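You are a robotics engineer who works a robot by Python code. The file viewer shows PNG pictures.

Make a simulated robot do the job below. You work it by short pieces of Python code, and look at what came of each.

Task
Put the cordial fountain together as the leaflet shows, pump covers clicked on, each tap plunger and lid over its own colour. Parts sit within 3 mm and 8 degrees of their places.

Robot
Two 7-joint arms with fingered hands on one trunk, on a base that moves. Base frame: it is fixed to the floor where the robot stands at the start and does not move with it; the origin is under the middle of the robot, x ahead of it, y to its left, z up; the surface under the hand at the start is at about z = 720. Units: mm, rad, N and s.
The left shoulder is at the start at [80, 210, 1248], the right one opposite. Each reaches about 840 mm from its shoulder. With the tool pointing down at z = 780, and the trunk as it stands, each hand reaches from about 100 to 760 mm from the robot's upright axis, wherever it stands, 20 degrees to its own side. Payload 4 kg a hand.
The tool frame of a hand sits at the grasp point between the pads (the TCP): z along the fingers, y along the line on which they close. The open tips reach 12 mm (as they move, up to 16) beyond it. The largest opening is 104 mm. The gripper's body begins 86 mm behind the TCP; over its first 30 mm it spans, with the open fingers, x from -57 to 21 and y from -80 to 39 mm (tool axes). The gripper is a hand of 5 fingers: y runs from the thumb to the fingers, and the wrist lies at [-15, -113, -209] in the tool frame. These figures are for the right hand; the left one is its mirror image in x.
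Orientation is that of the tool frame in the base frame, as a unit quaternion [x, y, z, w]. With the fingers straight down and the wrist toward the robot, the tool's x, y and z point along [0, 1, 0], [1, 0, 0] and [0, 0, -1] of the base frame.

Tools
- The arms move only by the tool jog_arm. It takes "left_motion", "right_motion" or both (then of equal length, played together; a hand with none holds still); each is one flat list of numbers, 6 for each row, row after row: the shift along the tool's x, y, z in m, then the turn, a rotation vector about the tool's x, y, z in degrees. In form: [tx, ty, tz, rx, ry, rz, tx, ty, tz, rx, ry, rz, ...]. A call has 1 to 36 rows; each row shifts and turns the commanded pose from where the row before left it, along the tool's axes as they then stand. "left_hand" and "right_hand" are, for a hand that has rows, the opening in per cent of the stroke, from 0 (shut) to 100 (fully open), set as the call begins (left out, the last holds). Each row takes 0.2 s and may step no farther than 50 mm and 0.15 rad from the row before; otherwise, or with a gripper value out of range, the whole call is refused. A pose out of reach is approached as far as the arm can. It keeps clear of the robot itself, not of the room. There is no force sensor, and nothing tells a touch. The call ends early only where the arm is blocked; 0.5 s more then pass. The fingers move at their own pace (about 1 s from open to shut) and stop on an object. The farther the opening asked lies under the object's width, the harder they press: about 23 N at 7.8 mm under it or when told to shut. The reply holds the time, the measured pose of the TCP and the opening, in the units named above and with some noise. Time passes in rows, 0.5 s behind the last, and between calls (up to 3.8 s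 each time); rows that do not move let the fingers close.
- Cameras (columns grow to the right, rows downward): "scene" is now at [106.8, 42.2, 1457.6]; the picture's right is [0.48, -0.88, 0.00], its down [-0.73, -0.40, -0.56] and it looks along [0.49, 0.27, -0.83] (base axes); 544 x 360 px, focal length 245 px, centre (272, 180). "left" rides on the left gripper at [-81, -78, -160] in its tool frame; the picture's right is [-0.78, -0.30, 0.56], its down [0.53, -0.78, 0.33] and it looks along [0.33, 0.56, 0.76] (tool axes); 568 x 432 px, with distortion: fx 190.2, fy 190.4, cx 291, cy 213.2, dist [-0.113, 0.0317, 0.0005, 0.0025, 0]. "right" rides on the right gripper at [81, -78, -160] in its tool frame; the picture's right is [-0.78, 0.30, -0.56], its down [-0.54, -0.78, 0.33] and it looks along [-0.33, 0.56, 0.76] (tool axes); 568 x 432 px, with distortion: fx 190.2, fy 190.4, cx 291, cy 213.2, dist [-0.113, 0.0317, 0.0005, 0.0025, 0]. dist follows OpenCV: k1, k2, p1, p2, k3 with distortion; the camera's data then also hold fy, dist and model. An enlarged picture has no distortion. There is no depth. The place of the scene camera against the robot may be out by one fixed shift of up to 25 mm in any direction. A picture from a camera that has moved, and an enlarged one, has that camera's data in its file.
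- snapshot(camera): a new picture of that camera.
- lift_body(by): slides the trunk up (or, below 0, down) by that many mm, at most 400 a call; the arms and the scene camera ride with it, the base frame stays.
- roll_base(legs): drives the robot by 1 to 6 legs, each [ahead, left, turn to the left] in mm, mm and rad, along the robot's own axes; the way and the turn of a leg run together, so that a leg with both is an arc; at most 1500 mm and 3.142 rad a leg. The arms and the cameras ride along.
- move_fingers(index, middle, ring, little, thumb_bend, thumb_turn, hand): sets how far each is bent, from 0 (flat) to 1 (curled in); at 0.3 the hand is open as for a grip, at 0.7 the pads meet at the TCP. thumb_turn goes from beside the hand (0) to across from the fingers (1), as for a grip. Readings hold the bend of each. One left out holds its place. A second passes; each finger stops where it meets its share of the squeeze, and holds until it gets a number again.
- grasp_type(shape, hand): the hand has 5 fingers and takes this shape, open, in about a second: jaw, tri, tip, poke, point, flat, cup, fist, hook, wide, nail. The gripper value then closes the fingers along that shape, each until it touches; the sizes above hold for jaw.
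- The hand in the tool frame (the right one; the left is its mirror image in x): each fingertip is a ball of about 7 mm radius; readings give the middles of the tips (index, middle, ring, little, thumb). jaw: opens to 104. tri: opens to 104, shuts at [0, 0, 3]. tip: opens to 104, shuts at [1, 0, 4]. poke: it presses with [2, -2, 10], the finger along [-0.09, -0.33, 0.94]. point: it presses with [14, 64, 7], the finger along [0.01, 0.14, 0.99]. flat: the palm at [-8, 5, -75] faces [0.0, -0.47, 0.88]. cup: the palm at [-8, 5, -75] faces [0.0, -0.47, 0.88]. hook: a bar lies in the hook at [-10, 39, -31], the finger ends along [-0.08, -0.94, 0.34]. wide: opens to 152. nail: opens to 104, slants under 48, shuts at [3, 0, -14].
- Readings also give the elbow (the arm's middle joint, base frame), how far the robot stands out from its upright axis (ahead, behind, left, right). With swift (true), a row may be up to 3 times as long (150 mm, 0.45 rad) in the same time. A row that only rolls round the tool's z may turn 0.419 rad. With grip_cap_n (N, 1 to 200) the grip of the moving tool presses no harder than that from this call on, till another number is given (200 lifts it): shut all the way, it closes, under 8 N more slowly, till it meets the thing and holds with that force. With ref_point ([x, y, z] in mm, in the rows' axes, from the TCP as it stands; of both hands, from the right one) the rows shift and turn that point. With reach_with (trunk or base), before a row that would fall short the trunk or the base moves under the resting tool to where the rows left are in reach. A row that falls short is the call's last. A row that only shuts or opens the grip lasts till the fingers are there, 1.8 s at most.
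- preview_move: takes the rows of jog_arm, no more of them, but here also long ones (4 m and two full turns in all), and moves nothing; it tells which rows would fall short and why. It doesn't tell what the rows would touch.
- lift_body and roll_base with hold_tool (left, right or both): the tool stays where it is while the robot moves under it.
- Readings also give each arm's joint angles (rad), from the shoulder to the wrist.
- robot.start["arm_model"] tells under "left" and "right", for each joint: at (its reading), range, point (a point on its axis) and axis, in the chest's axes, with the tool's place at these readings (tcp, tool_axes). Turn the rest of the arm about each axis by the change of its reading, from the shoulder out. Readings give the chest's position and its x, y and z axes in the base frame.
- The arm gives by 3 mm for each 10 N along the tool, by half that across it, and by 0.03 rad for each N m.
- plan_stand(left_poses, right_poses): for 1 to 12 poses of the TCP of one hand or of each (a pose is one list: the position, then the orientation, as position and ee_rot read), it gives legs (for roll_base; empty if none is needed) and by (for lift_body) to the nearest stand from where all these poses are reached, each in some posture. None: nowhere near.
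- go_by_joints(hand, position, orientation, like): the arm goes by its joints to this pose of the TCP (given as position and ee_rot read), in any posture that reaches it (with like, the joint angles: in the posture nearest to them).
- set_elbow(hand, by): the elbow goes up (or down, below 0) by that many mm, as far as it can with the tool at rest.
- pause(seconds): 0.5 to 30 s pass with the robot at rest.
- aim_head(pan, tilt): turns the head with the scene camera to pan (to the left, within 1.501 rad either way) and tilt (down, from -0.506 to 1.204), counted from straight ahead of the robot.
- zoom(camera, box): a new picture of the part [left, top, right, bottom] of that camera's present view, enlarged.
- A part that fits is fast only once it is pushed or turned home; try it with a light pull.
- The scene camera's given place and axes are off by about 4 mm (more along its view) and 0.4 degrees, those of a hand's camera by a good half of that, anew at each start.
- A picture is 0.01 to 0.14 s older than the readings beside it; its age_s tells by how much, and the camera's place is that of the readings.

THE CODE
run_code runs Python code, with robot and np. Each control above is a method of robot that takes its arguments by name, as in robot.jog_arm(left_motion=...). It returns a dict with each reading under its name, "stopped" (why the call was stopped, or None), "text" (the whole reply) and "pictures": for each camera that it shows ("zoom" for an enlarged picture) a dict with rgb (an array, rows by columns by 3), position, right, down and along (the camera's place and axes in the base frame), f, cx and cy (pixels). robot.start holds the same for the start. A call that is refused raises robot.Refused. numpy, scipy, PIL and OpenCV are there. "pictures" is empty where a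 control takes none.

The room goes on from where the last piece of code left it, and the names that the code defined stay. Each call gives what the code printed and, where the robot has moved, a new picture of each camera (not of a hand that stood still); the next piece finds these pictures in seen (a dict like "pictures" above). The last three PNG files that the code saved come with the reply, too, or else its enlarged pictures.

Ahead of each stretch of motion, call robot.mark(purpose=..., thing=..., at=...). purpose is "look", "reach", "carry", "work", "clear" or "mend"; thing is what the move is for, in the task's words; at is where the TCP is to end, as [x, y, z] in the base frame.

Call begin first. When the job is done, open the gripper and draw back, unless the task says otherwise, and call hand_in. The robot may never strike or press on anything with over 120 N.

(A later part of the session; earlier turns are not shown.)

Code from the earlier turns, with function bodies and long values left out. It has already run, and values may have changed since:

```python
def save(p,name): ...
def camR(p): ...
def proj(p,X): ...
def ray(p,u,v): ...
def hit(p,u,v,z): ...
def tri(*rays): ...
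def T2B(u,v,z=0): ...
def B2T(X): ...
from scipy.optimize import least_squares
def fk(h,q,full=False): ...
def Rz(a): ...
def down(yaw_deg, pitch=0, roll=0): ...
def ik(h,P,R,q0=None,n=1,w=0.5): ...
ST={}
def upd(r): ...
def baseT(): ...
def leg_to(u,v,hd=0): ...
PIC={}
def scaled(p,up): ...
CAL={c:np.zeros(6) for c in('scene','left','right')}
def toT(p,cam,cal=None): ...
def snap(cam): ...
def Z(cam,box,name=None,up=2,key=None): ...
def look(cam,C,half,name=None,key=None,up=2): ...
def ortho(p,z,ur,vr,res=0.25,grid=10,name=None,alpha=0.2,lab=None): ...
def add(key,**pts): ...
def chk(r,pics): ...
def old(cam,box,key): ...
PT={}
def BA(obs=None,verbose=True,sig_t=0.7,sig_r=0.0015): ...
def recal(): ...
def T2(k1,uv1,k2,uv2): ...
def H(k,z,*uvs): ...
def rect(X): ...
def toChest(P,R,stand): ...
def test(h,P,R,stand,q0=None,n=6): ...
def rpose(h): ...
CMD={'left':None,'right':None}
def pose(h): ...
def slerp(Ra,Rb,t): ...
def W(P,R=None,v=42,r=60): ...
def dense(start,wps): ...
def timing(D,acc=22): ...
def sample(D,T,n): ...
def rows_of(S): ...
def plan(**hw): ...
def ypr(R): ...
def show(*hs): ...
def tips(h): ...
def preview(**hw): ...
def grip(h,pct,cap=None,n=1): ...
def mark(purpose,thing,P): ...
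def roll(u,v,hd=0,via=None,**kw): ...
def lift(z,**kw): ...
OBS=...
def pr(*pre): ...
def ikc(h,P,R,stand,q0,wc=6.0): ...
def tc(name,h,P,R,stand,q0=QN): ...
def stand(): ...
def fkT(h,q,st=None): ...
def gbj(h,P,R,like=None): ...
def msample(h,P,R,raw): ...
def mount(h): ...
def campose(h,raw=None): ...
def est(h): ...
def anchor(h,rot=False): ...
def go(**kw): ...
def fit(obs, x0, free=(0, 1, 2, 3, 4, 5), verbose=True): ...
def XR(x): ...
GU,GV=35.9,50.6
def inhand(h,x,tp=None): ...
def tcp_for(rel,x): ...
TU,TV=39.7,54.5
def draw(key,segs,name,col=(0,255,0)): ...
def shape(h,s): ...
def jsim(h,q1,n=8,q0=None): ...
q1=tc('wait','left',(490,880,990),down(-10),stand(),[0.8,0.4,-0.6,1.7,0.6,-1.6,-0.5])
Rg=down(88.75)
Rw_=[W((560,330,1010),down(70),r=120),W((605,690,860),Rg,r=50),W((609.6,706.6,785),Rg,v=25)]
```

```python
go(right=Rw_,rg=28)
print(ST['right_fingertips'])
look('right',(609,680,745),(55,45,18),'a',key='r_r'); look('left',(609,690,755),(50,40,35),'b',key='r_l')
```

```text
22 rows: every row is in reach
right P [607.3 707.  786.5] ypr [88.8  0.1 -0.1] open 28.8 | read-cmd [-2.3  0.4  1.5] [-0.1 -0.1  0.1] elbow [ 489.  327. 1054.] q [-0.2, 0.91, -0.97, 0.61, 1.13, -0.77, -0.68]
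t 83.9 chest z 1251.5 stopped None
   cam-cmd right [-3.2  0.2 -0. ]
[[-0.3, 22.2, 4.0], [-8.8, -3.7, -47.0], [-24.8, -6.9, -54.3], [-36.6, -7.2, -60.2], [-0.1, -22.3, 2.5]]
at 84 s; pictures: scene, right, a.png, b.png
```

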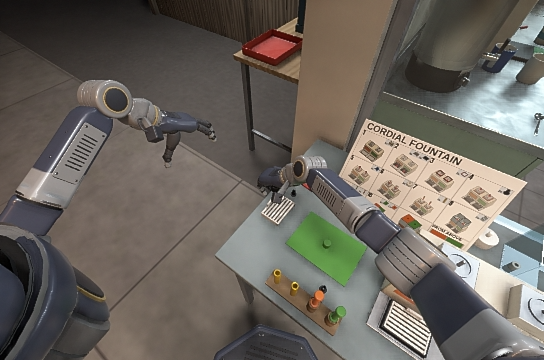

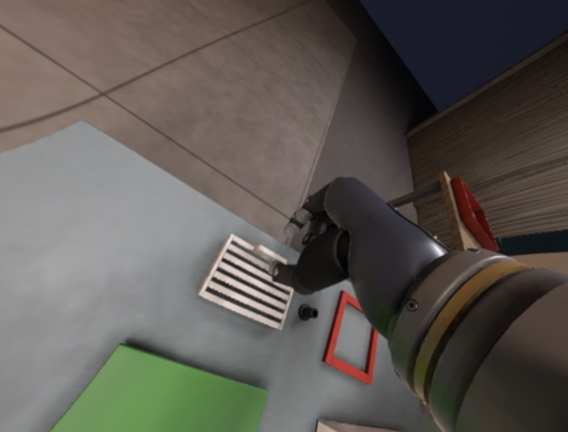

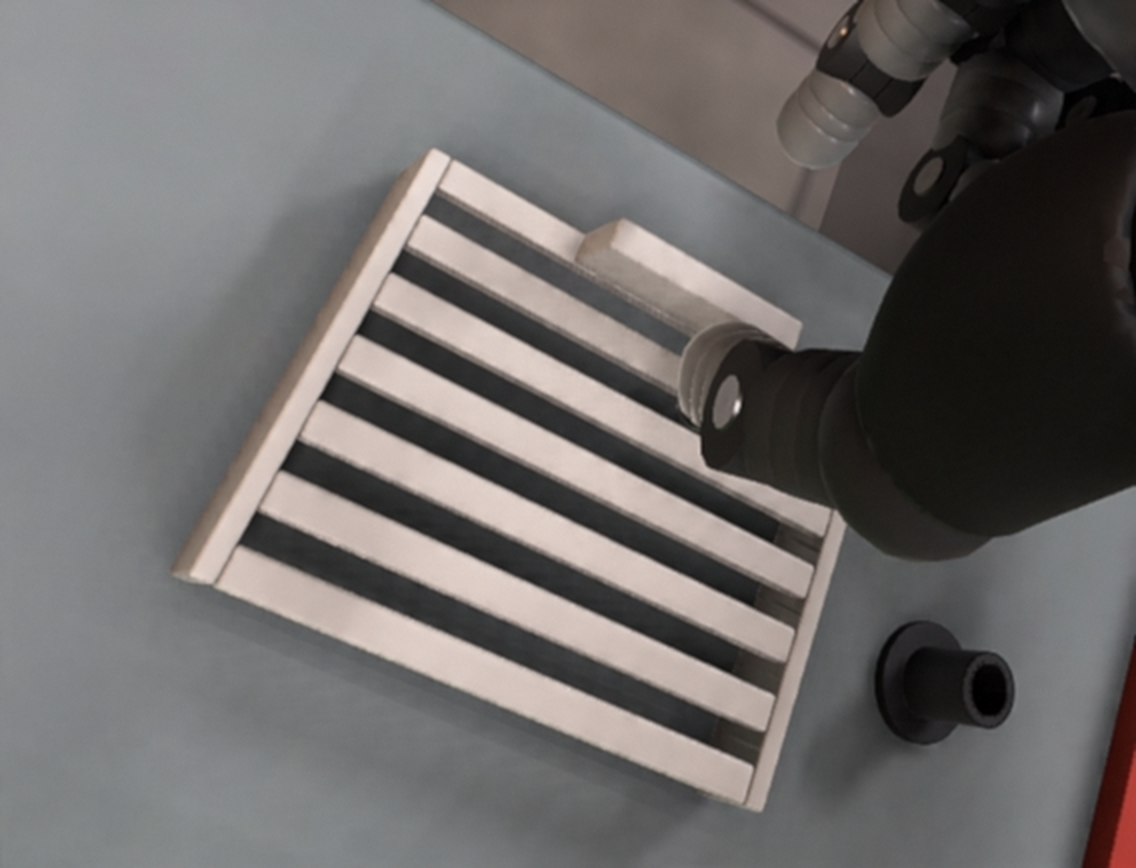

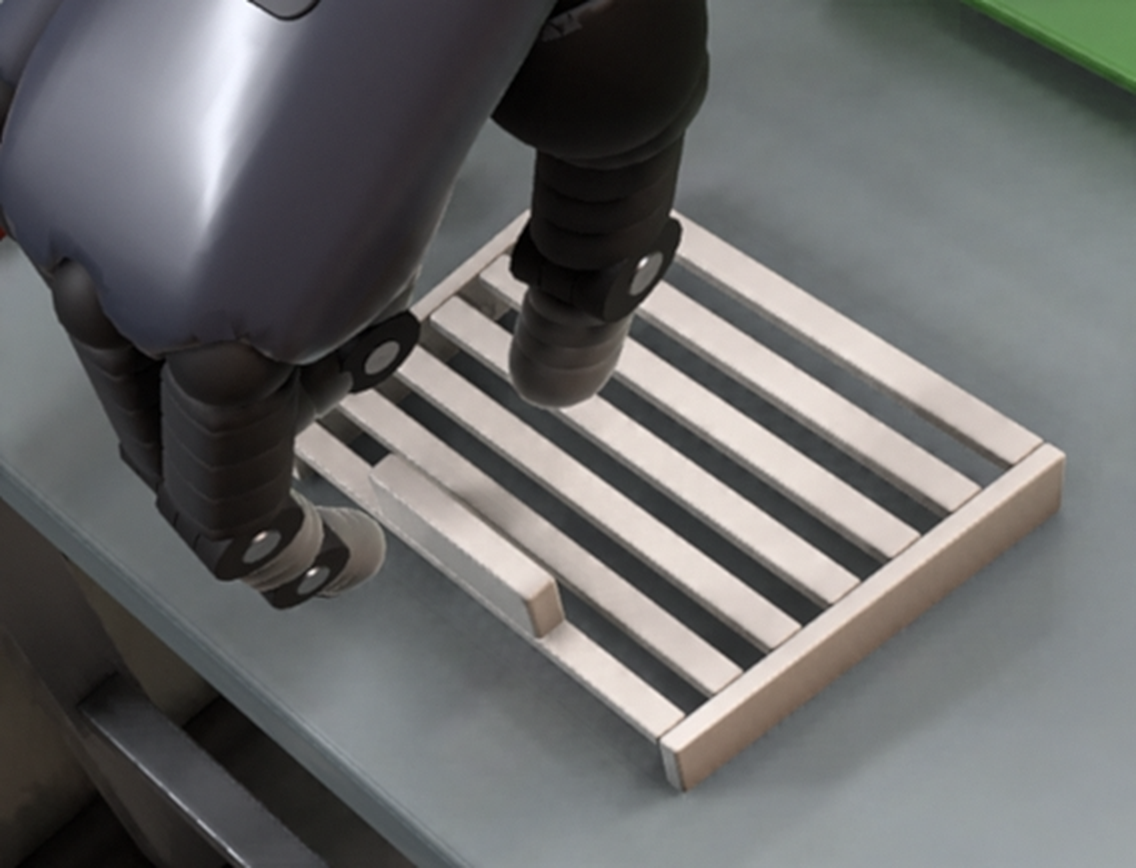

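```python
x=fit([('r_r',(-GU,GV,0),(435,148)),('r_r',(GU,GV,0),(186,579)),('r_r',(GU,-GV,0),(764,811)),('r_r',(-GU,20,16),(623,217)),('r_r',(-GU+6,20,16),(607,246)),('r_r',(-GU,-20,16),(802,327))][:0]+
      [('r_r',(-GU,-GV,0),(435,148)),('r_r',(GU,-GV,0),(186,579)),('r_r',(GU,GV,0),(764,811)),('r_r',(-GU,-20,16),(623,217)),('r_r',(-GU+6,-20,16),(607,246)),('r_r',(-GU,20,16),(802,327))],[609,674,736,-91,0,0],free=(0,1,2,3))
p,R=XR(x); hc=p+R@[-GU+3,0,0]; cp=campose('right'); print(hc,cp[0],CMD['right'][0], proj(PIC['r_r'],np.array(ST['right_fingertips'])[[0,4]]@cp[1].T+cp[0]))
```

```text
fit [609.8 671.1 735.6 -91.4   0.    0. ] sd [0.2 0.2 0.5 0.2] res [2.0, 3.0, 4.0, 2.0, 1.0, 4.0]
[610.6 704.  735.6] [606.4 706.8 785. ] [609.6 706.6 785. ] [[829.4 112.3]
 [744.  360.2]]
at 84 s; pictures: none, as the robot has not moved
```

```python
P,R=CMD['right']
go(right=[W(P+[3,-0.5,-34],v=14)])
grip('right',0,cap=10,n=8)
mark('carry','second drip grate to the right drip tray',(938,-298,752))
P,R=CMD['right']
go(right=[W(P+[0,0,25],v=10)],post=3)
print(ST['right_fingertips'])
look('right',(609,680,768),(55,45,18),'a',key='r_r'); look('left',(609,680,768),(55,45,25),'b',key='r_l')
```

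```text
4 rows: every row is in reach
right P [612.  702.7 751.6] ypr [88.7  0.1  0. ] open 28.8 | read-cmd [-0.6 -3.4  0.6] [-0.1  0.  -0. ] elbow [ 485.  339. 1054.] q [-0.27, 0.9, -0.91, 0.44, 1.22, -0.7, -0.84]
t 85.1 chest z 1251.5 stopped None
   cam-cmd right [-1.7 -2.4  1.6]
right P [611.9 702.7 751.5] ypr [88.7  0.1 -0.1] open 3.0 | read-cmd [-0.7 -3.4  0.5] [-0.1 -0.1 -0. ] elbow [ 485.  339. 1054.] q [-0.27, 0.9, -0.91, 0.44, 1.22, -0.7, -0.84]
t 87.7 chest z 1251.5 stopped None
[[3.0, 9.2, 3.8], [-8.2, -3.0, -57.9], [-25.0, -5.8, -64.8], [-37.2, -6.4, -70.1], [0.9, -6.0, 1.6]]
right P [611.5 704.1 777.3] ypr [88.7  0.1 -0.1] open 3.1 | read-cmd [-1.1 -2.   1.3] [-0.1 -0.1 -0. ] elbow [ 491.  331. 1056.] q [-0.21, 0.91, -0.98, 0.56, 1.18, -0.74, -0.73]
t 89.0 chest z 1251.5 stopped None
   cam-cmd right [-1.  -1.6  1.8]
[[3.0, 9.2, 3.8], [-9.5, -2.3, -58.9], [-24.8, -4.2, -65.8], [-37.2, -6.4, -70.1], [1.7, -7.2, 3.1]]
at 89 s; pictures: scene, right, a.png, b.png
```

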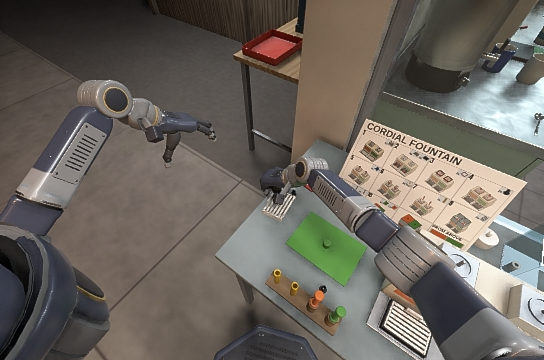

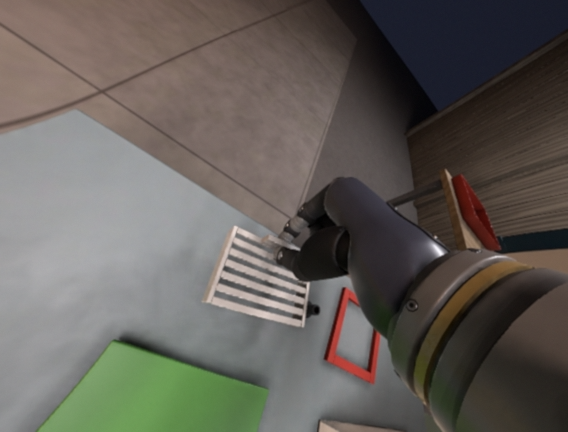

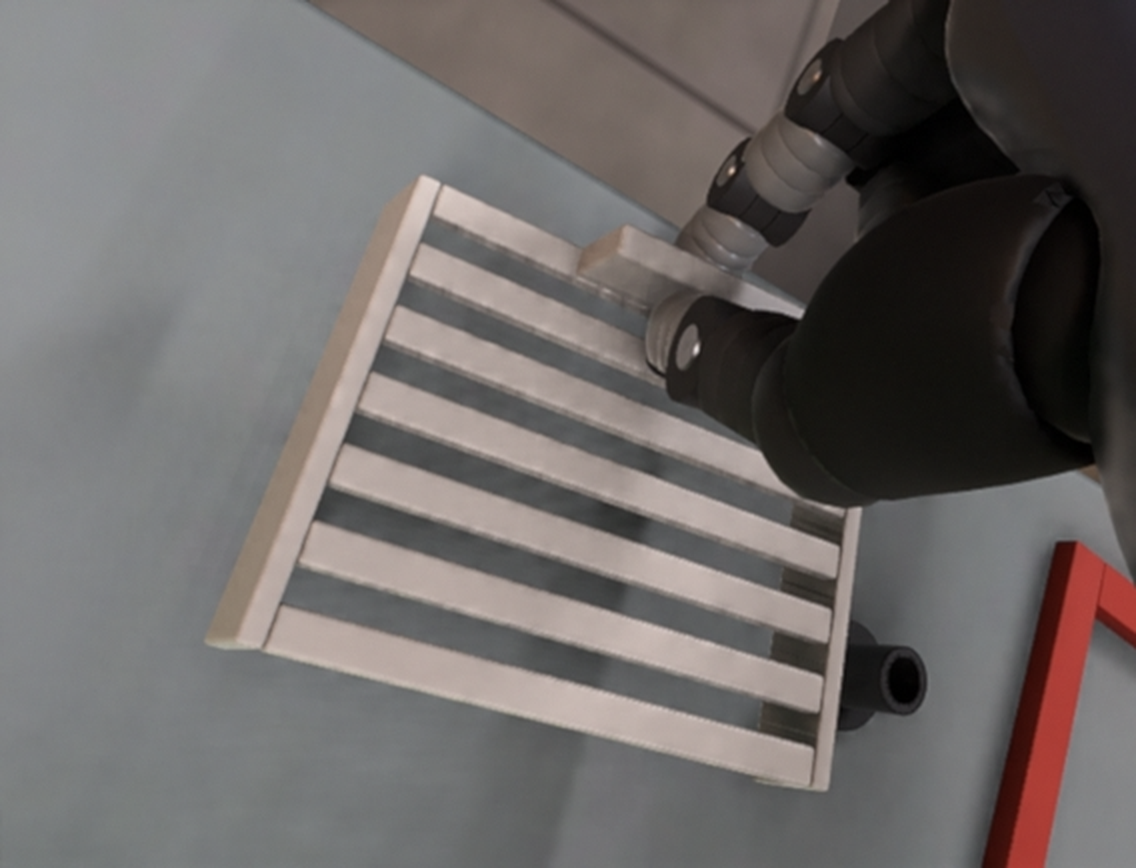

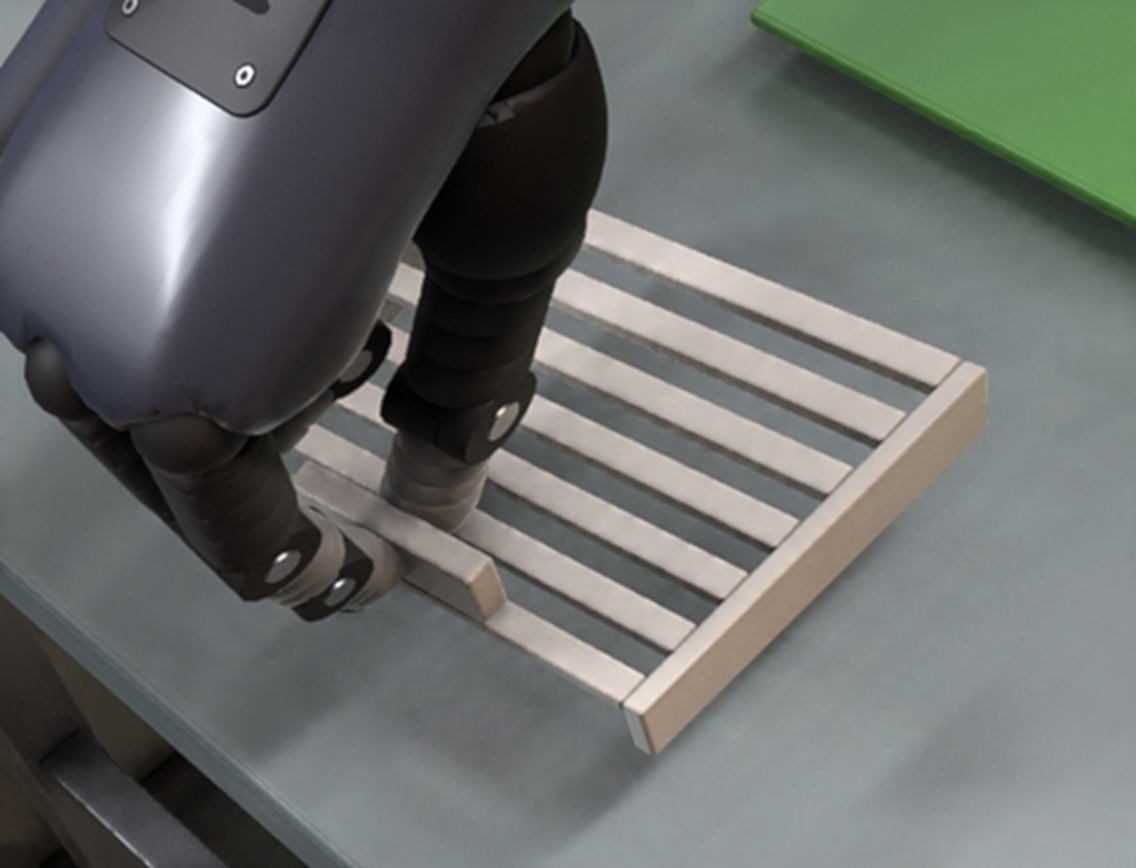

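```python
x=fit([('r_r',(-GU,-GV,0),(423,174)),('r_r',(GU,-GV,0),(238,644)),('r_r',(GU,-GV,-16),(205,642)),('r_r',(GU,GV,0),(829,792)),('r_r',(-GU,-20,16),(628,224)),('r_r',(-GU+6,-20,16),(614,252)),
       ('r_l',(-GU,-GV,0),(637,718)),('r_l',(GU,-GV,0),(986,369)),('r_l',(-GU,-GV,-16),(654,756)),('r_l',(GU,-GV,-16),(988,423)),('r_l',(-GU,-20,16),(468,583))],[609,674,762,-91,0,0])
relG=inhand('right',x,est('right')); A=tcp_for(relG,[905,-298,775,183,0,0]); print(A[0],ypr(A[1]))
bu,bv,bh=baseT()
Pc=np.array([bu,bv,0])+Rz(bh)@[450,-230,0]+[0,0,1040]; Rc=Rz(bh-0.3)@A[1]
Rw_=[W((600,660,900),r=80),W(Pc,Rc)]
print(Pc); preview(right=Rw_)
```

```text
fit [613.  671.6 762.1 -85.   -3.5  -0.3] sd [0.1 0.1 0.3 0.1 0.4 0.3] res [4.0, 8.0, 7.0, 3.0, 4.0, 3.0, 5.0, 3.0, 5.0, 3.0, 4.0]
[ 936.7 -297.6  792.5] [-3.2 -3.4 -0. ]
[ 643.9  331.8 1040. ]
16 rows: every row is in reach
at 89 s; pictures: scene
```

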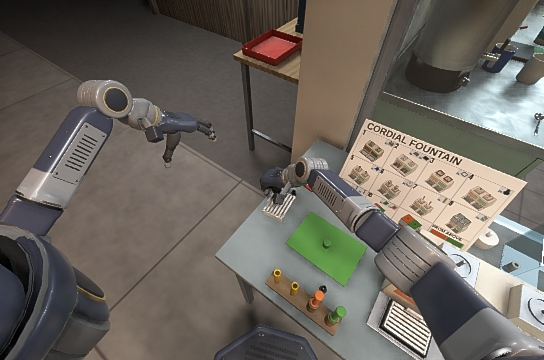

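```python
go(right=Rw_)
roll(222,-125,0.3); print(np.round(baseT(),3).tolist()); show()
upd(robot.aim_head(pan=-0.35,tilt=0.95))
look('right',(880,-290,740),(110,110,20),'a',key='s_r'); look('left',(880,-200,740),(110,200,20),'b',key='s_l');
```

```text
16 rows: every row is in reach
right P [ 643.5  331.8 1039.8] ypr [ 0.7 -3.7  0. ] open 4.0 | read-cmd [-0.4 -0.  -0.2] [ 0.1 -0.2  0. ] elbow [ 453.  131. 1011.] q [0.76, 0.69, -0.94, 2.16, 0.18, -1.96, 0.72]
t 93.4 chest z 1249.4 stopped None
   cam-cmd right [ 0.9  0.3 -0.2]
base [ 220.1 -127.     0.3] None
[220.087, -126.958, 0.3]
left P [604.8 343.7 989.4] ypr [-13.8   0.2   0. ] open 123.3 elbow [ 222.  350. 1088.] q [1.26, 1.03, -1.17, 1.58, 1.25, -1.33, -0.42]
right P [ 722.3 -214.5 1039.5] ypr [-3.  -3.6  0.1] open 2.7 elbow [ 518. -400. 1013.] q [0.76, 0.69, -0.94, 2.16, 0.18, -1.96, 0.72]
t 96.8 chest z 1249.5 stopped None
at 98 s; pictures: scene, right, left, a.png, b.png
```

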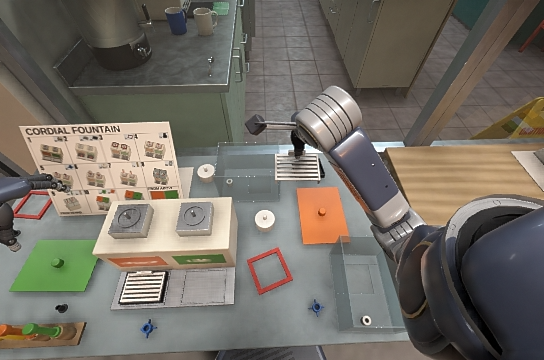

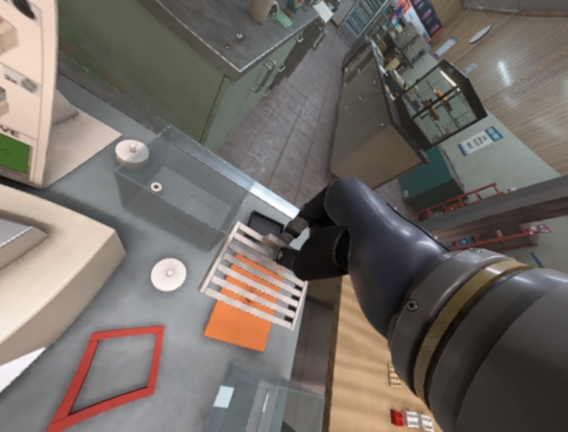

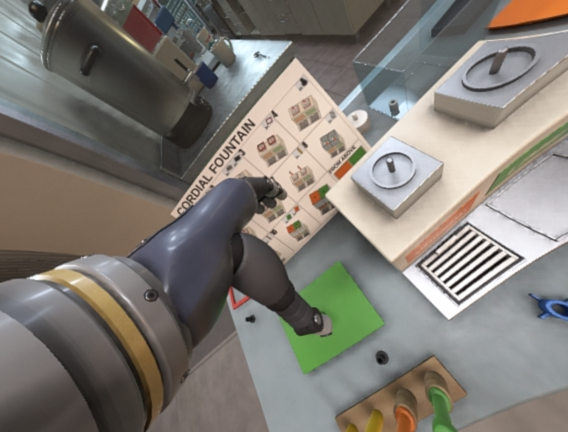

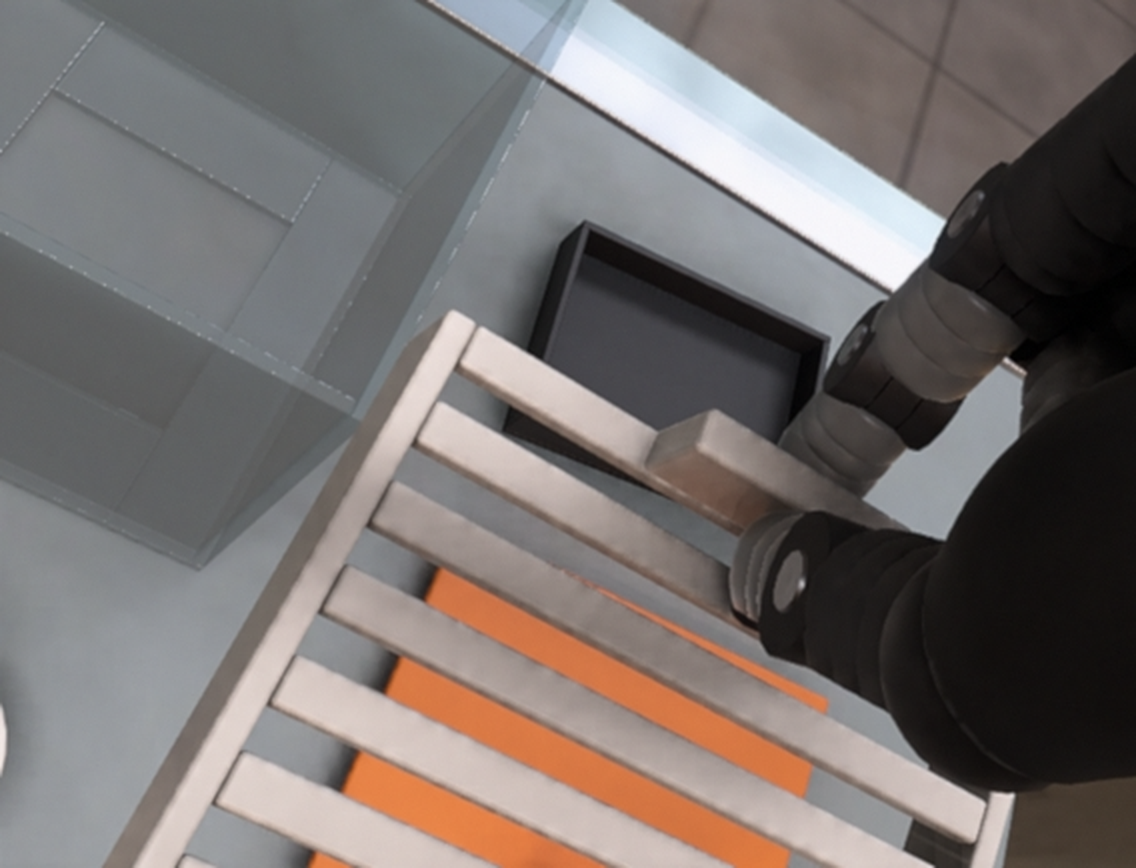

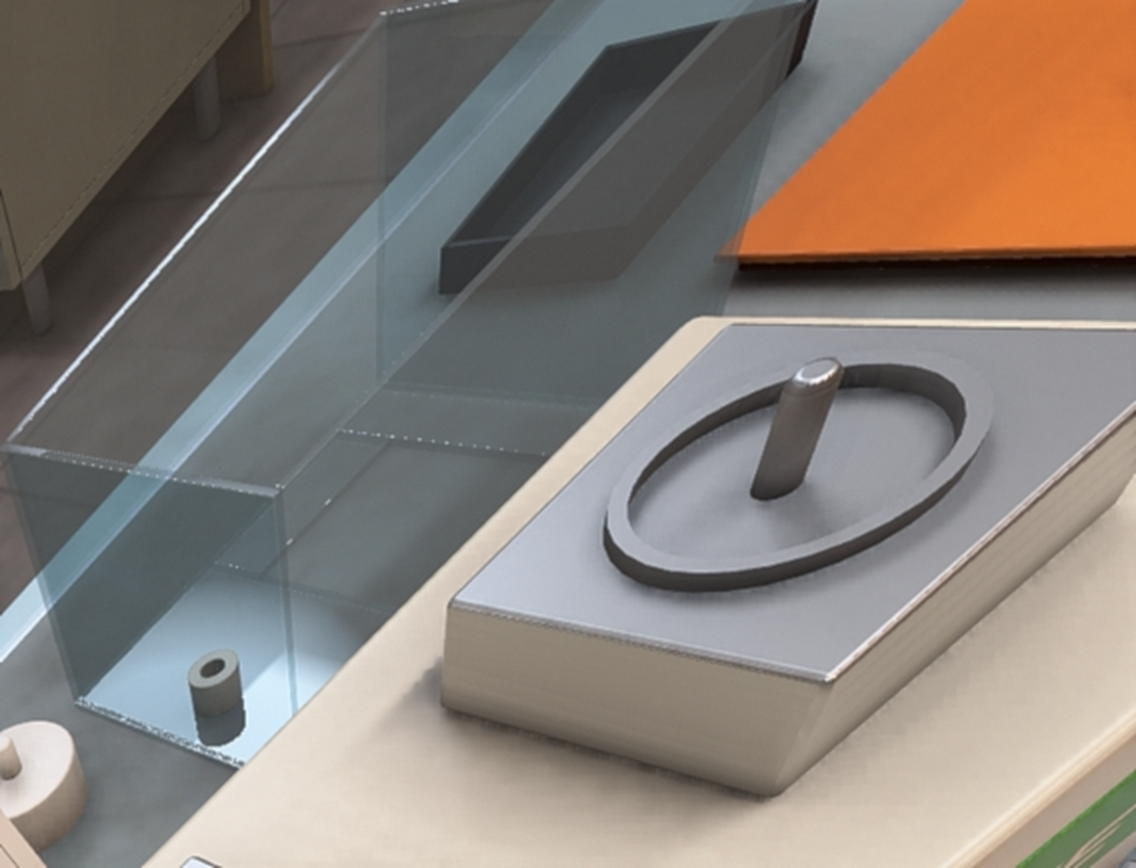

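```python
Z('scene',[185,130,355,250],'a',key='t_s'); Z('right',[105,115,265,300],'b',key='t_r'); Z('left',[335,110,475,240],'c',key='t_l')
```

```text
at 98 s; pictures: a.png, b.png, c.png
```

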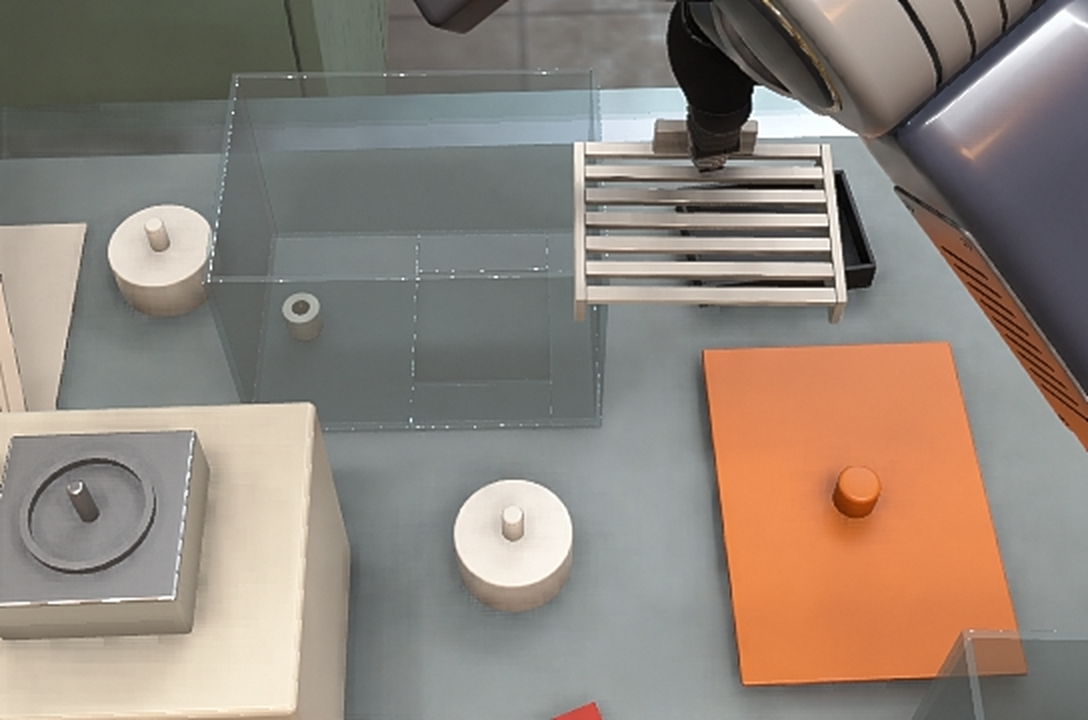

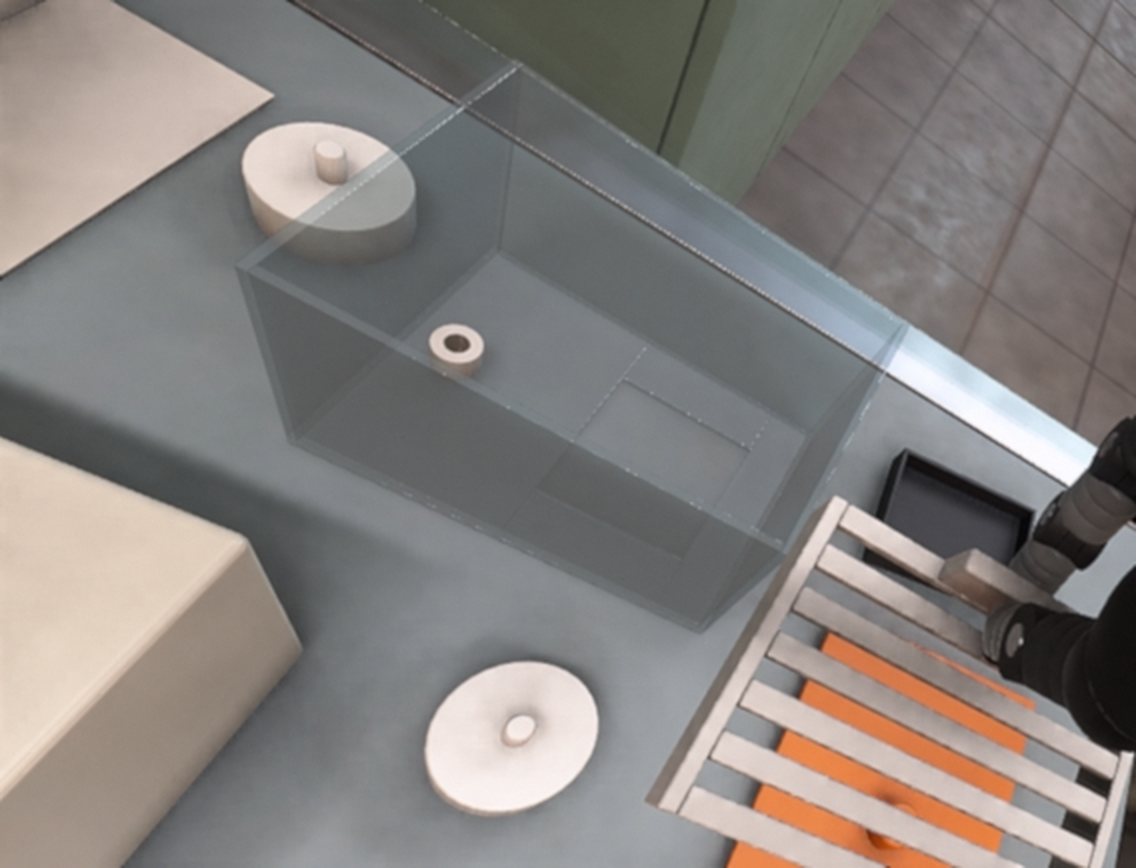

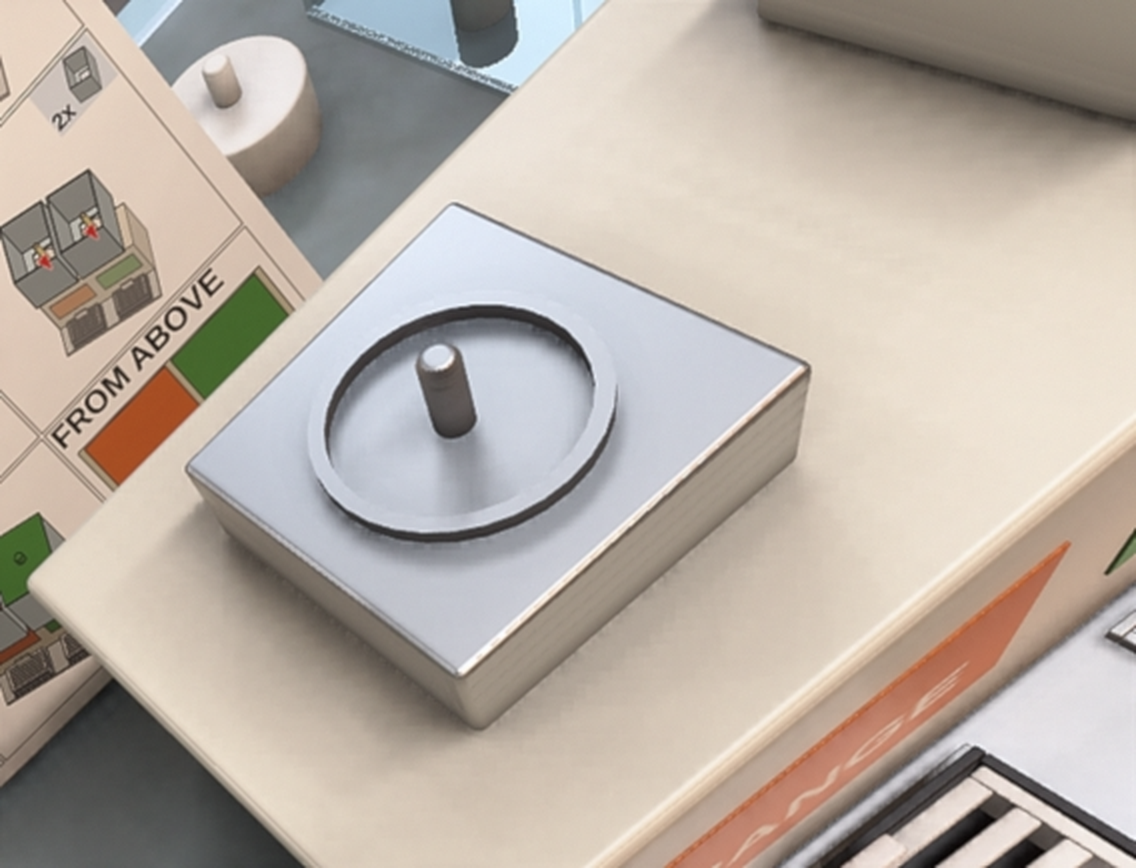

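```python
OBS=[o for o in OBS if not(o[0]=='o1' and o[1].startswith('T2')) and not(o[0]=='o5' and o[1].startswith('T2')) and not(o[0]=='i_r2' and o[1]=='T2FL')]
add('t_s',B1BL=(232,73),B1BR=(592,68),B1FL=(205,283),B1bFR=(602,427),seat1=(301,308),C1=(155,226),C2=(513,515),pinR=(75,487),RBR=(196,431),RFR=(172,600),oBL=(704,351),oBR=(948,342),oFL=(742,683),oFR=(1025,672),ok=(858,485),T2BR=(843,170),T2FR=(876,267),K2BR=(596,703),lbBR=(86,223))
add('t_r',B1BL=(517,60),B1BR=(907,323),B1FL=(236,266),B1FR=(786,550),B1bFR=(700,633),B1bFL=(289,442),seat1=(456,343),C1=(329,150),C2=(520,728),T2BL=(906,449),T2BR=(1036,510),oBL=(828,633),lbBR=(274,96))
add('t_l',pinL=(438,358),LBL=(185,469),LBR=(454,202),LFR=(810,365),LFL=(457,677),C1=(216,64))
add('s_l',pinR=(817,374),RBL=(449,603),RFL=(831,684),RBR=(731,323),seat1=(214,668),B1BL=(6,444),B1FL=(278,487),B1BR=(381,12),B1bBL=(78,703),T2BL=(441,247),T2BR=(609,45),oBL=(719,257))
add('s_r',T2BL=(585,220),T2BR=(829,336),B1FR=(356,416),B1bFR=(199,570),oBL=(439,568),oBR=(828,702))
add('o5',B1BL=(295,54),B1BR=(778,276),B1FL=(171,301),B1FR=(746,490),B1bFR=(692,627))
np.set_printoptions(precision=2,suppress=True,linewidth=180)
cal,P_,pe=BA(sig_t=1.0); CAL.update(cal); PT.update(P_); recal()
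np.set_printoptions(precision=1,suppress=True,linewidth=180)
pr('B1','T2','pin','L','R','o','C','seat','K2')
print(H('t_r',720,(289,442),(700,633)))
```

```text
f1_scene rms 1.9 []
f1_left rms 1.2 []
f1_right rms 1.4 []
o1 rms 1.8 []
o2 rms 1.7 []
o3 rms 1.4 []
o4 rms 1.0 []
o5 rms 1.7 []
o6 rms 1.8 []
o7 rms 1.2 []
g1_scene rms 1.8 [('K1FR', 6)]
g1_left rms 1.4 []
g1_right rms 1.7 []
h_s rms 1.4 []
h_l rms 1.3 []
h_r rms 1.3 []
lf_l rms 0.2 []
G2_l rms 0.9 []
G2_s rms 0.6 []
G1_s rms 2.1 []
G1_l rms 1.6 []
T1_s rms 0.8 []
pkL_s rms 2.1 []
pkL_l rms 1.8 []
i_r rms 2.1 [('LFR', 5)]
i_l rms 1.2 []
i_r2 rms 1.6 []
t_s rms 1.8 [('oBL', 5)]
t_r rms 6.5 [('oBL', 22)]
t_l rms 0.9 []
s_l rms 1.8 []
s_r rms 16.9 [('oBL', 41)]
scene [ 4.88  0.52 -2.58] [-0.11 -0.12  0.17]
left [-2.27  0.15  3.51] [ 0.    0.1  -0.08]
right [ 0.93  0.94 -1.26] [ 0.07 -0.2   0.11]
shift [-1.82 -3.75  1.83] []
pinL [631.8 204.7 938.1]; pinR [630.6  45.2 937.4]; LBL [670.4 243.6 914.3]; LBR [670.2 165.2 913.5]; LFR [592.7 166.  913.7]; LFL [593.6 243.8 913.4]; RBL [670.5  83.4 912.8]; RBR [669.6   5.6 913.4]; RFR [591.7   6.2 913.2]; RFL [592.   84.1 912.7]; oBL [ 819.2 -245.6  730.8]; oFL [ 614.7 -245.5  730.5]; T2BL [ 941.7 -243.5  740.1]; T2BR [ 951.1 -351.3  740.7]; T2FR [ 873.4 -359.2  739.1]; C2 [ 697.6 -130.1  768.1]; C1 [901.2  79.  770.2]; seat1 [854.8  -7.6 744.4]; oBR [ 822.2 -396.9  728.9]; K2BR [ 610.3 -169.   724.7]; K2FR [ 513.3 -204.2  724.3]; K2FL [ 477.8 -106.7  724.9]; K2BL [574.7 -71.6 723.3]; seat2 [ 399.6 -382.4  742.2]; oFR [ 614.1 -392.8  731.2]; T2FL [ 851.4 -243.8  736.3]; B1BL [926.6  15.4 870.1]; B1BR [ 924.1 -185.   868.2]; B1FL [782.3  19.1 870.5]; B1bFR [ 779.6 -184.   717.4]; B1FR [ 781.6 -182.3  863.6]; 
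[[ 783.5   20.5  720. ]
 [ 778.9 -183.3  720. ]]
at 98 s; pictures: none, as the robot has not moved
```

```python
OBS=[o for o in OBS if not(o[0] in('t_r','s_r') and o[1]=='oBL')]
cal,P_,pe=BA(sig_t=1.0,verbose=False); CAL.update(cal); PT.update(P_); recal()
x=fit([('t_r',(-GU,-GV,0),(834,495)),('t_r',(GU,-GV,0),(660,806)),('t_r',(GU,-GV,-16),(646,800)),('t_r',(-GU,-20,16),(973,547)),('t_r',(-GU+6,-20,16),(964,567)),
       ('t_s',(-GU,-GV,0),(574,143)),('t_s',(-GU,GV,0),(829,144)),('t_s',(GU,-GV,0),(574,300)),('t_s',(GU,GV,0),(848,301)),('t_s',(GU,GV,-16),(839,322)),('t_s',(GU,-GV,-16),(575,319))],[690,-214,1022,183,0,0])
relG=inhand('right',x,est('right')); A=tcp_for(relG,[907.4,-301.2,770,185.3,0,0]); print(A[0],ypr(A[1]))
Rw_=[W((860,-295,930),A[1],r=70),W(A[0]+[0,0,40],A[1],r=25),W(*A,v=15)]
go(right=Rw_)
print(ST['right_fingertips'])
look('right',(907,-301,750),(48,60,18),'a',key='u_r'); look('scene',(907,-301,755),(50,62,22),'b',key='u_s'); look('left',(907,-301,755),(50,62,22),'c',key='u_l')
```

```text
fit [ 691.5 -210.3 1020.4  177.4    6.6   -1.5] sd [0.4 0.2 0.7 0.3 0.8 0.7] res [1.0, 2.0, 1.0, 1.0, 3.0, 3.0, 0.0, 5.0, 0.0, 1.0, 1.0]
[ 940.6 -300.2  786.4] [ 4.8  3.  -1.5]
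12 rows: every row is in reach
right P [ 941.7 -300.3  786.5] ypr [ 4.7  2.9 -1.3] open 2.8 | read-cmd [ 1.1 -0.1  0.1] [ 0.2 -0.  -0.1] elbow [ 548. -395. 1030.] q [0.67, 0.8, -0.87, 0.79, 0.47, -0.83, 0.18]
t 101.7 chest z 1250.0 stopped None
   cam-cmd right [ 1.9 -1.1  0.1]
[[1.2, 8.4, 2.9], [-9.5, -2.3, -58.9], [-24.8, -4.2, -65.8], [-37.2, -6.4, -70.1], [1.1, -7.6, 3.3]]
at 102 s; pictures: scene, right, a.png, b.png, c.png
```

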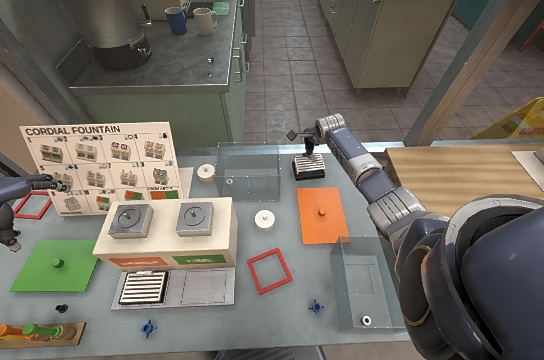

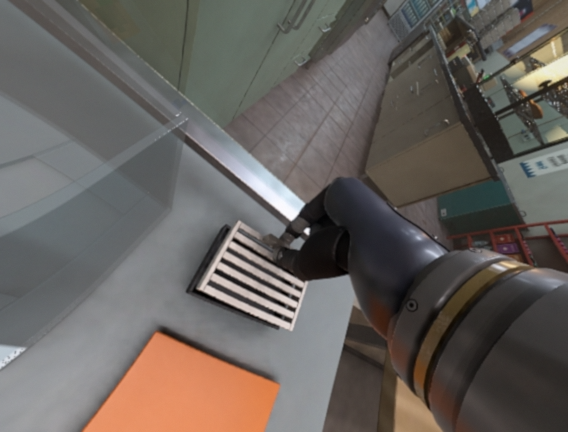

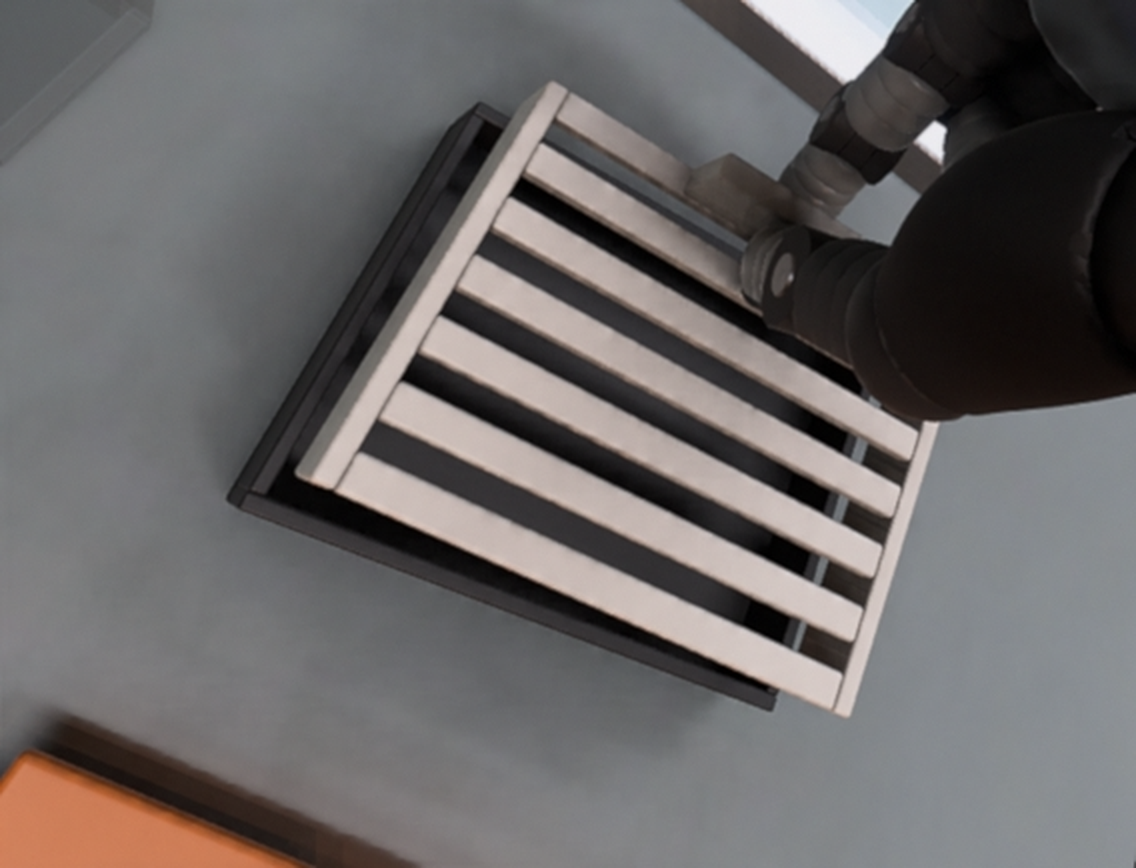

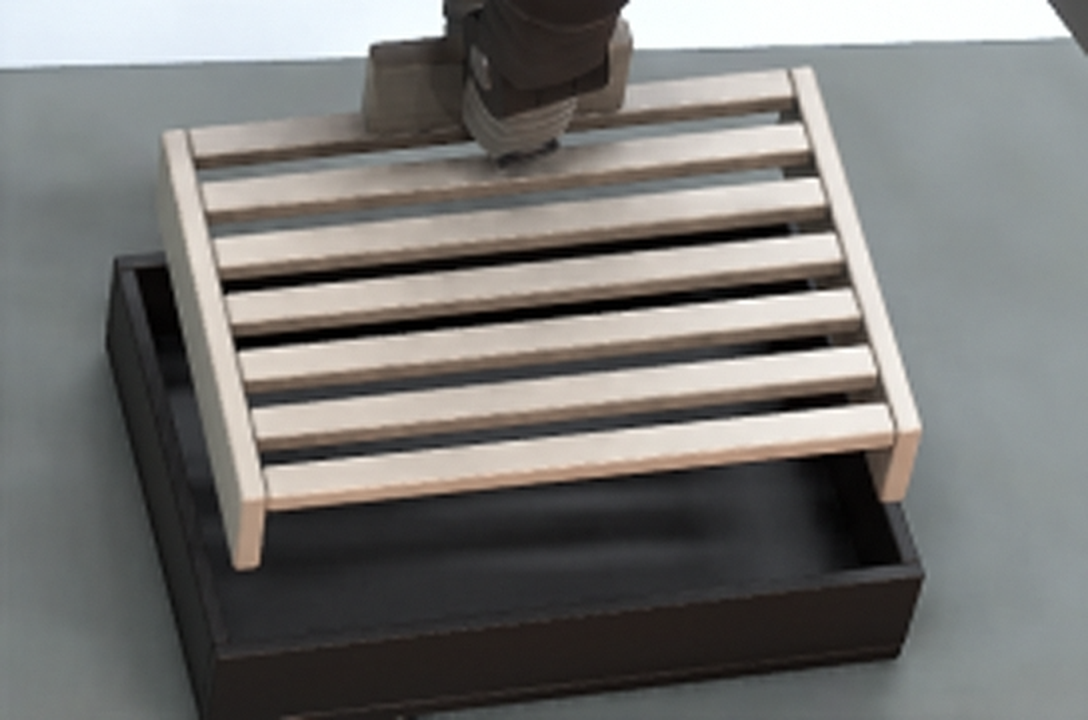

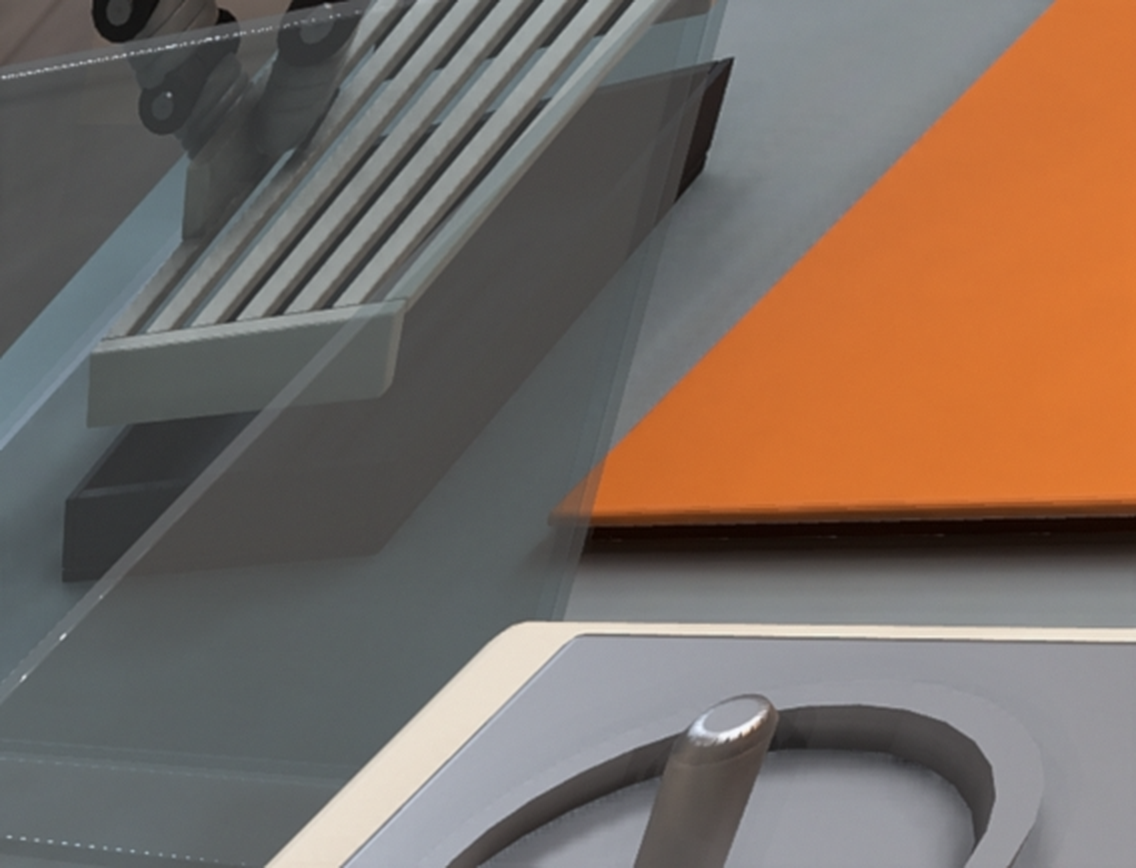

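```python
def fit2(objs,sig=2.0):
    # objs: list of (obs,x0,free); each picture gets a free shift of the camera (prior sig mm)
    keys=list(dict.fromkeys(k for o in objs for k,m,uv in o[0])); ns=[len(o[2]) for o in objs]
    def un(y):
        xs=[];i=0
        for o in objs:
            x=np.array(o[1],float); x[list(o[2])]=y[i:i+len(o[2])]; i+=len(o[2]); xs.append(x)
        return xs,y[i:].reshape(-1,3)
    def f(y):
        xs,sh=un(y); out=[]
        for o,x in zip(objs,xs):
            p,R=XR(x)
            for k,m,uv in o[0]: out.append((proj(PIC[k],R@np.array(m,float)+p-sh[keys.index(k)])[0]-uv)/2)
        return np.concatenate(out+[sh.ravel()/sig])
    y0=np.concatenate([np.array(o[1],float)[list(o[2])] for o in objs]+[np.zeros(3*len(keys))])
    o=least_squares(f,y0); xs,sh=un(o.x)
    for x in xs: print('fit',x)
    print('res',(np.linalg.norm(o.fun[:-3*len(keys)].reshape(-1,2),axis=1)*2).round().astype(int).tolist(),'shifts',dict(zip(keys,sh.round(1).tolist())))
    return xs
def ob(k,*pairs): return [(k,m,uv) for m,uv in pairs]
ALL=(0,1,2,3,4,5); FLAT=(0,1,2,3)
og=ob('u_r',((-GU,-GV,0),(553,81)),((GU,-GV,0),(313,483)),((GU,-GV,-16),(296,474)),((GU,GV,0),(850,718)),((-GU,-20,16),(731,153)))+\
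   ob('u_s',((-GU,-GV,0),(164,132)),((-GU,GV,0),(809,67)),((GU,-GV,0),(241,499)),((GU,GV,0),(921,429)),((GU,-GV,-16),(234,570)),((GU,GV,-16),(905,499)))+\
   ob('u_l',((-GU,-GV,0),(90,353)),((-GU,-GV,-16),(87,428)),((GU,-GV,0),(405,312)),((GU,-GV,-16),(386,393)))
ot=ob('u_r',((-TU,-TV,0),(481,101)),((TU,-TV,0),(237,508)),((TU,TV,0),(773,712)),((TU,-TV,-21.5),(226,499)))+\
   ob('u_s',((-TU,-TV,0),(115,257)),((TU,-TV,0),(215,661)),((TU,TV,0),(925,575)),((TU,TV,-21.5),(902,658)))+\
   ob('u_l',((-TU,-TV,0),(66,500)),((-TU,-TV,-21.5),(63,581)),((TU,-TV,-21.5),(378,553)),((TU,TV,0),(734,57)))
xg,xt=fit2([(og,[907,-301,770,185,0,0],ALL),(ot,[907,-301,741,185,0,0],FLAT)])
```

```text
fit [ 907.9 -300.8  771.8  183.8    0.4    1.1]
fit [ 906.5 -300.9  741.2  185.6    0.     0. ]
res [1, 2, 3, 1, 3, 3, 1, 4, 3, 4, 1, 3, 3, 7, 3, 1, 3, 1, 1, 1, 3, 2, 4, 1, 2, 2, 3] shifts {'u_r': [-1.1, 1.3, 0.7], 'u_s': [1.7, -0.3, -2.3], 'u_l': [-0.6, -0.9, 1.6]}
at 102 s; pictures: none, as the robot has not moved
```

```python
relG=inhand('right',xg,CMD['right']); pt,Rt=XR(xt)
def gp(du,dv,z,roll,pitch=0): return tcp_for(relG,[*(pt+Rt@[du,dv,0])[:2],z,xt[3],pitch,roll])
go(right=[W(*gp(0,1,765.5,7),v=6)])
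look('right',(907,-275,745),(45,35,12),'a',key='u_r'); look('scene',(907,-301,750),(50,62,22),'b',key='u_s'); look('left',(907,-265,745),(45,25,22),'c',key='u_l')
```

```text
right P [ 940.7 -300.7  781.4] ypr [ 6.1  3.6 -7.4] open 0.6 | read-cmd [ 1.4 -2.   1.4] [-0.   0.1 -0.1] elbow [ 555. -389. 1037.] q [0.63, 0.81, -0.91, 0.78, 0.36, -0.84, 0.23]
t 102.6 chest z 1249.8 stopped None
   cam-cmd right [ 3.1 -1.4  2. ]
at 103 s; pictures: scene, right, a.png, b.png, c.png
```

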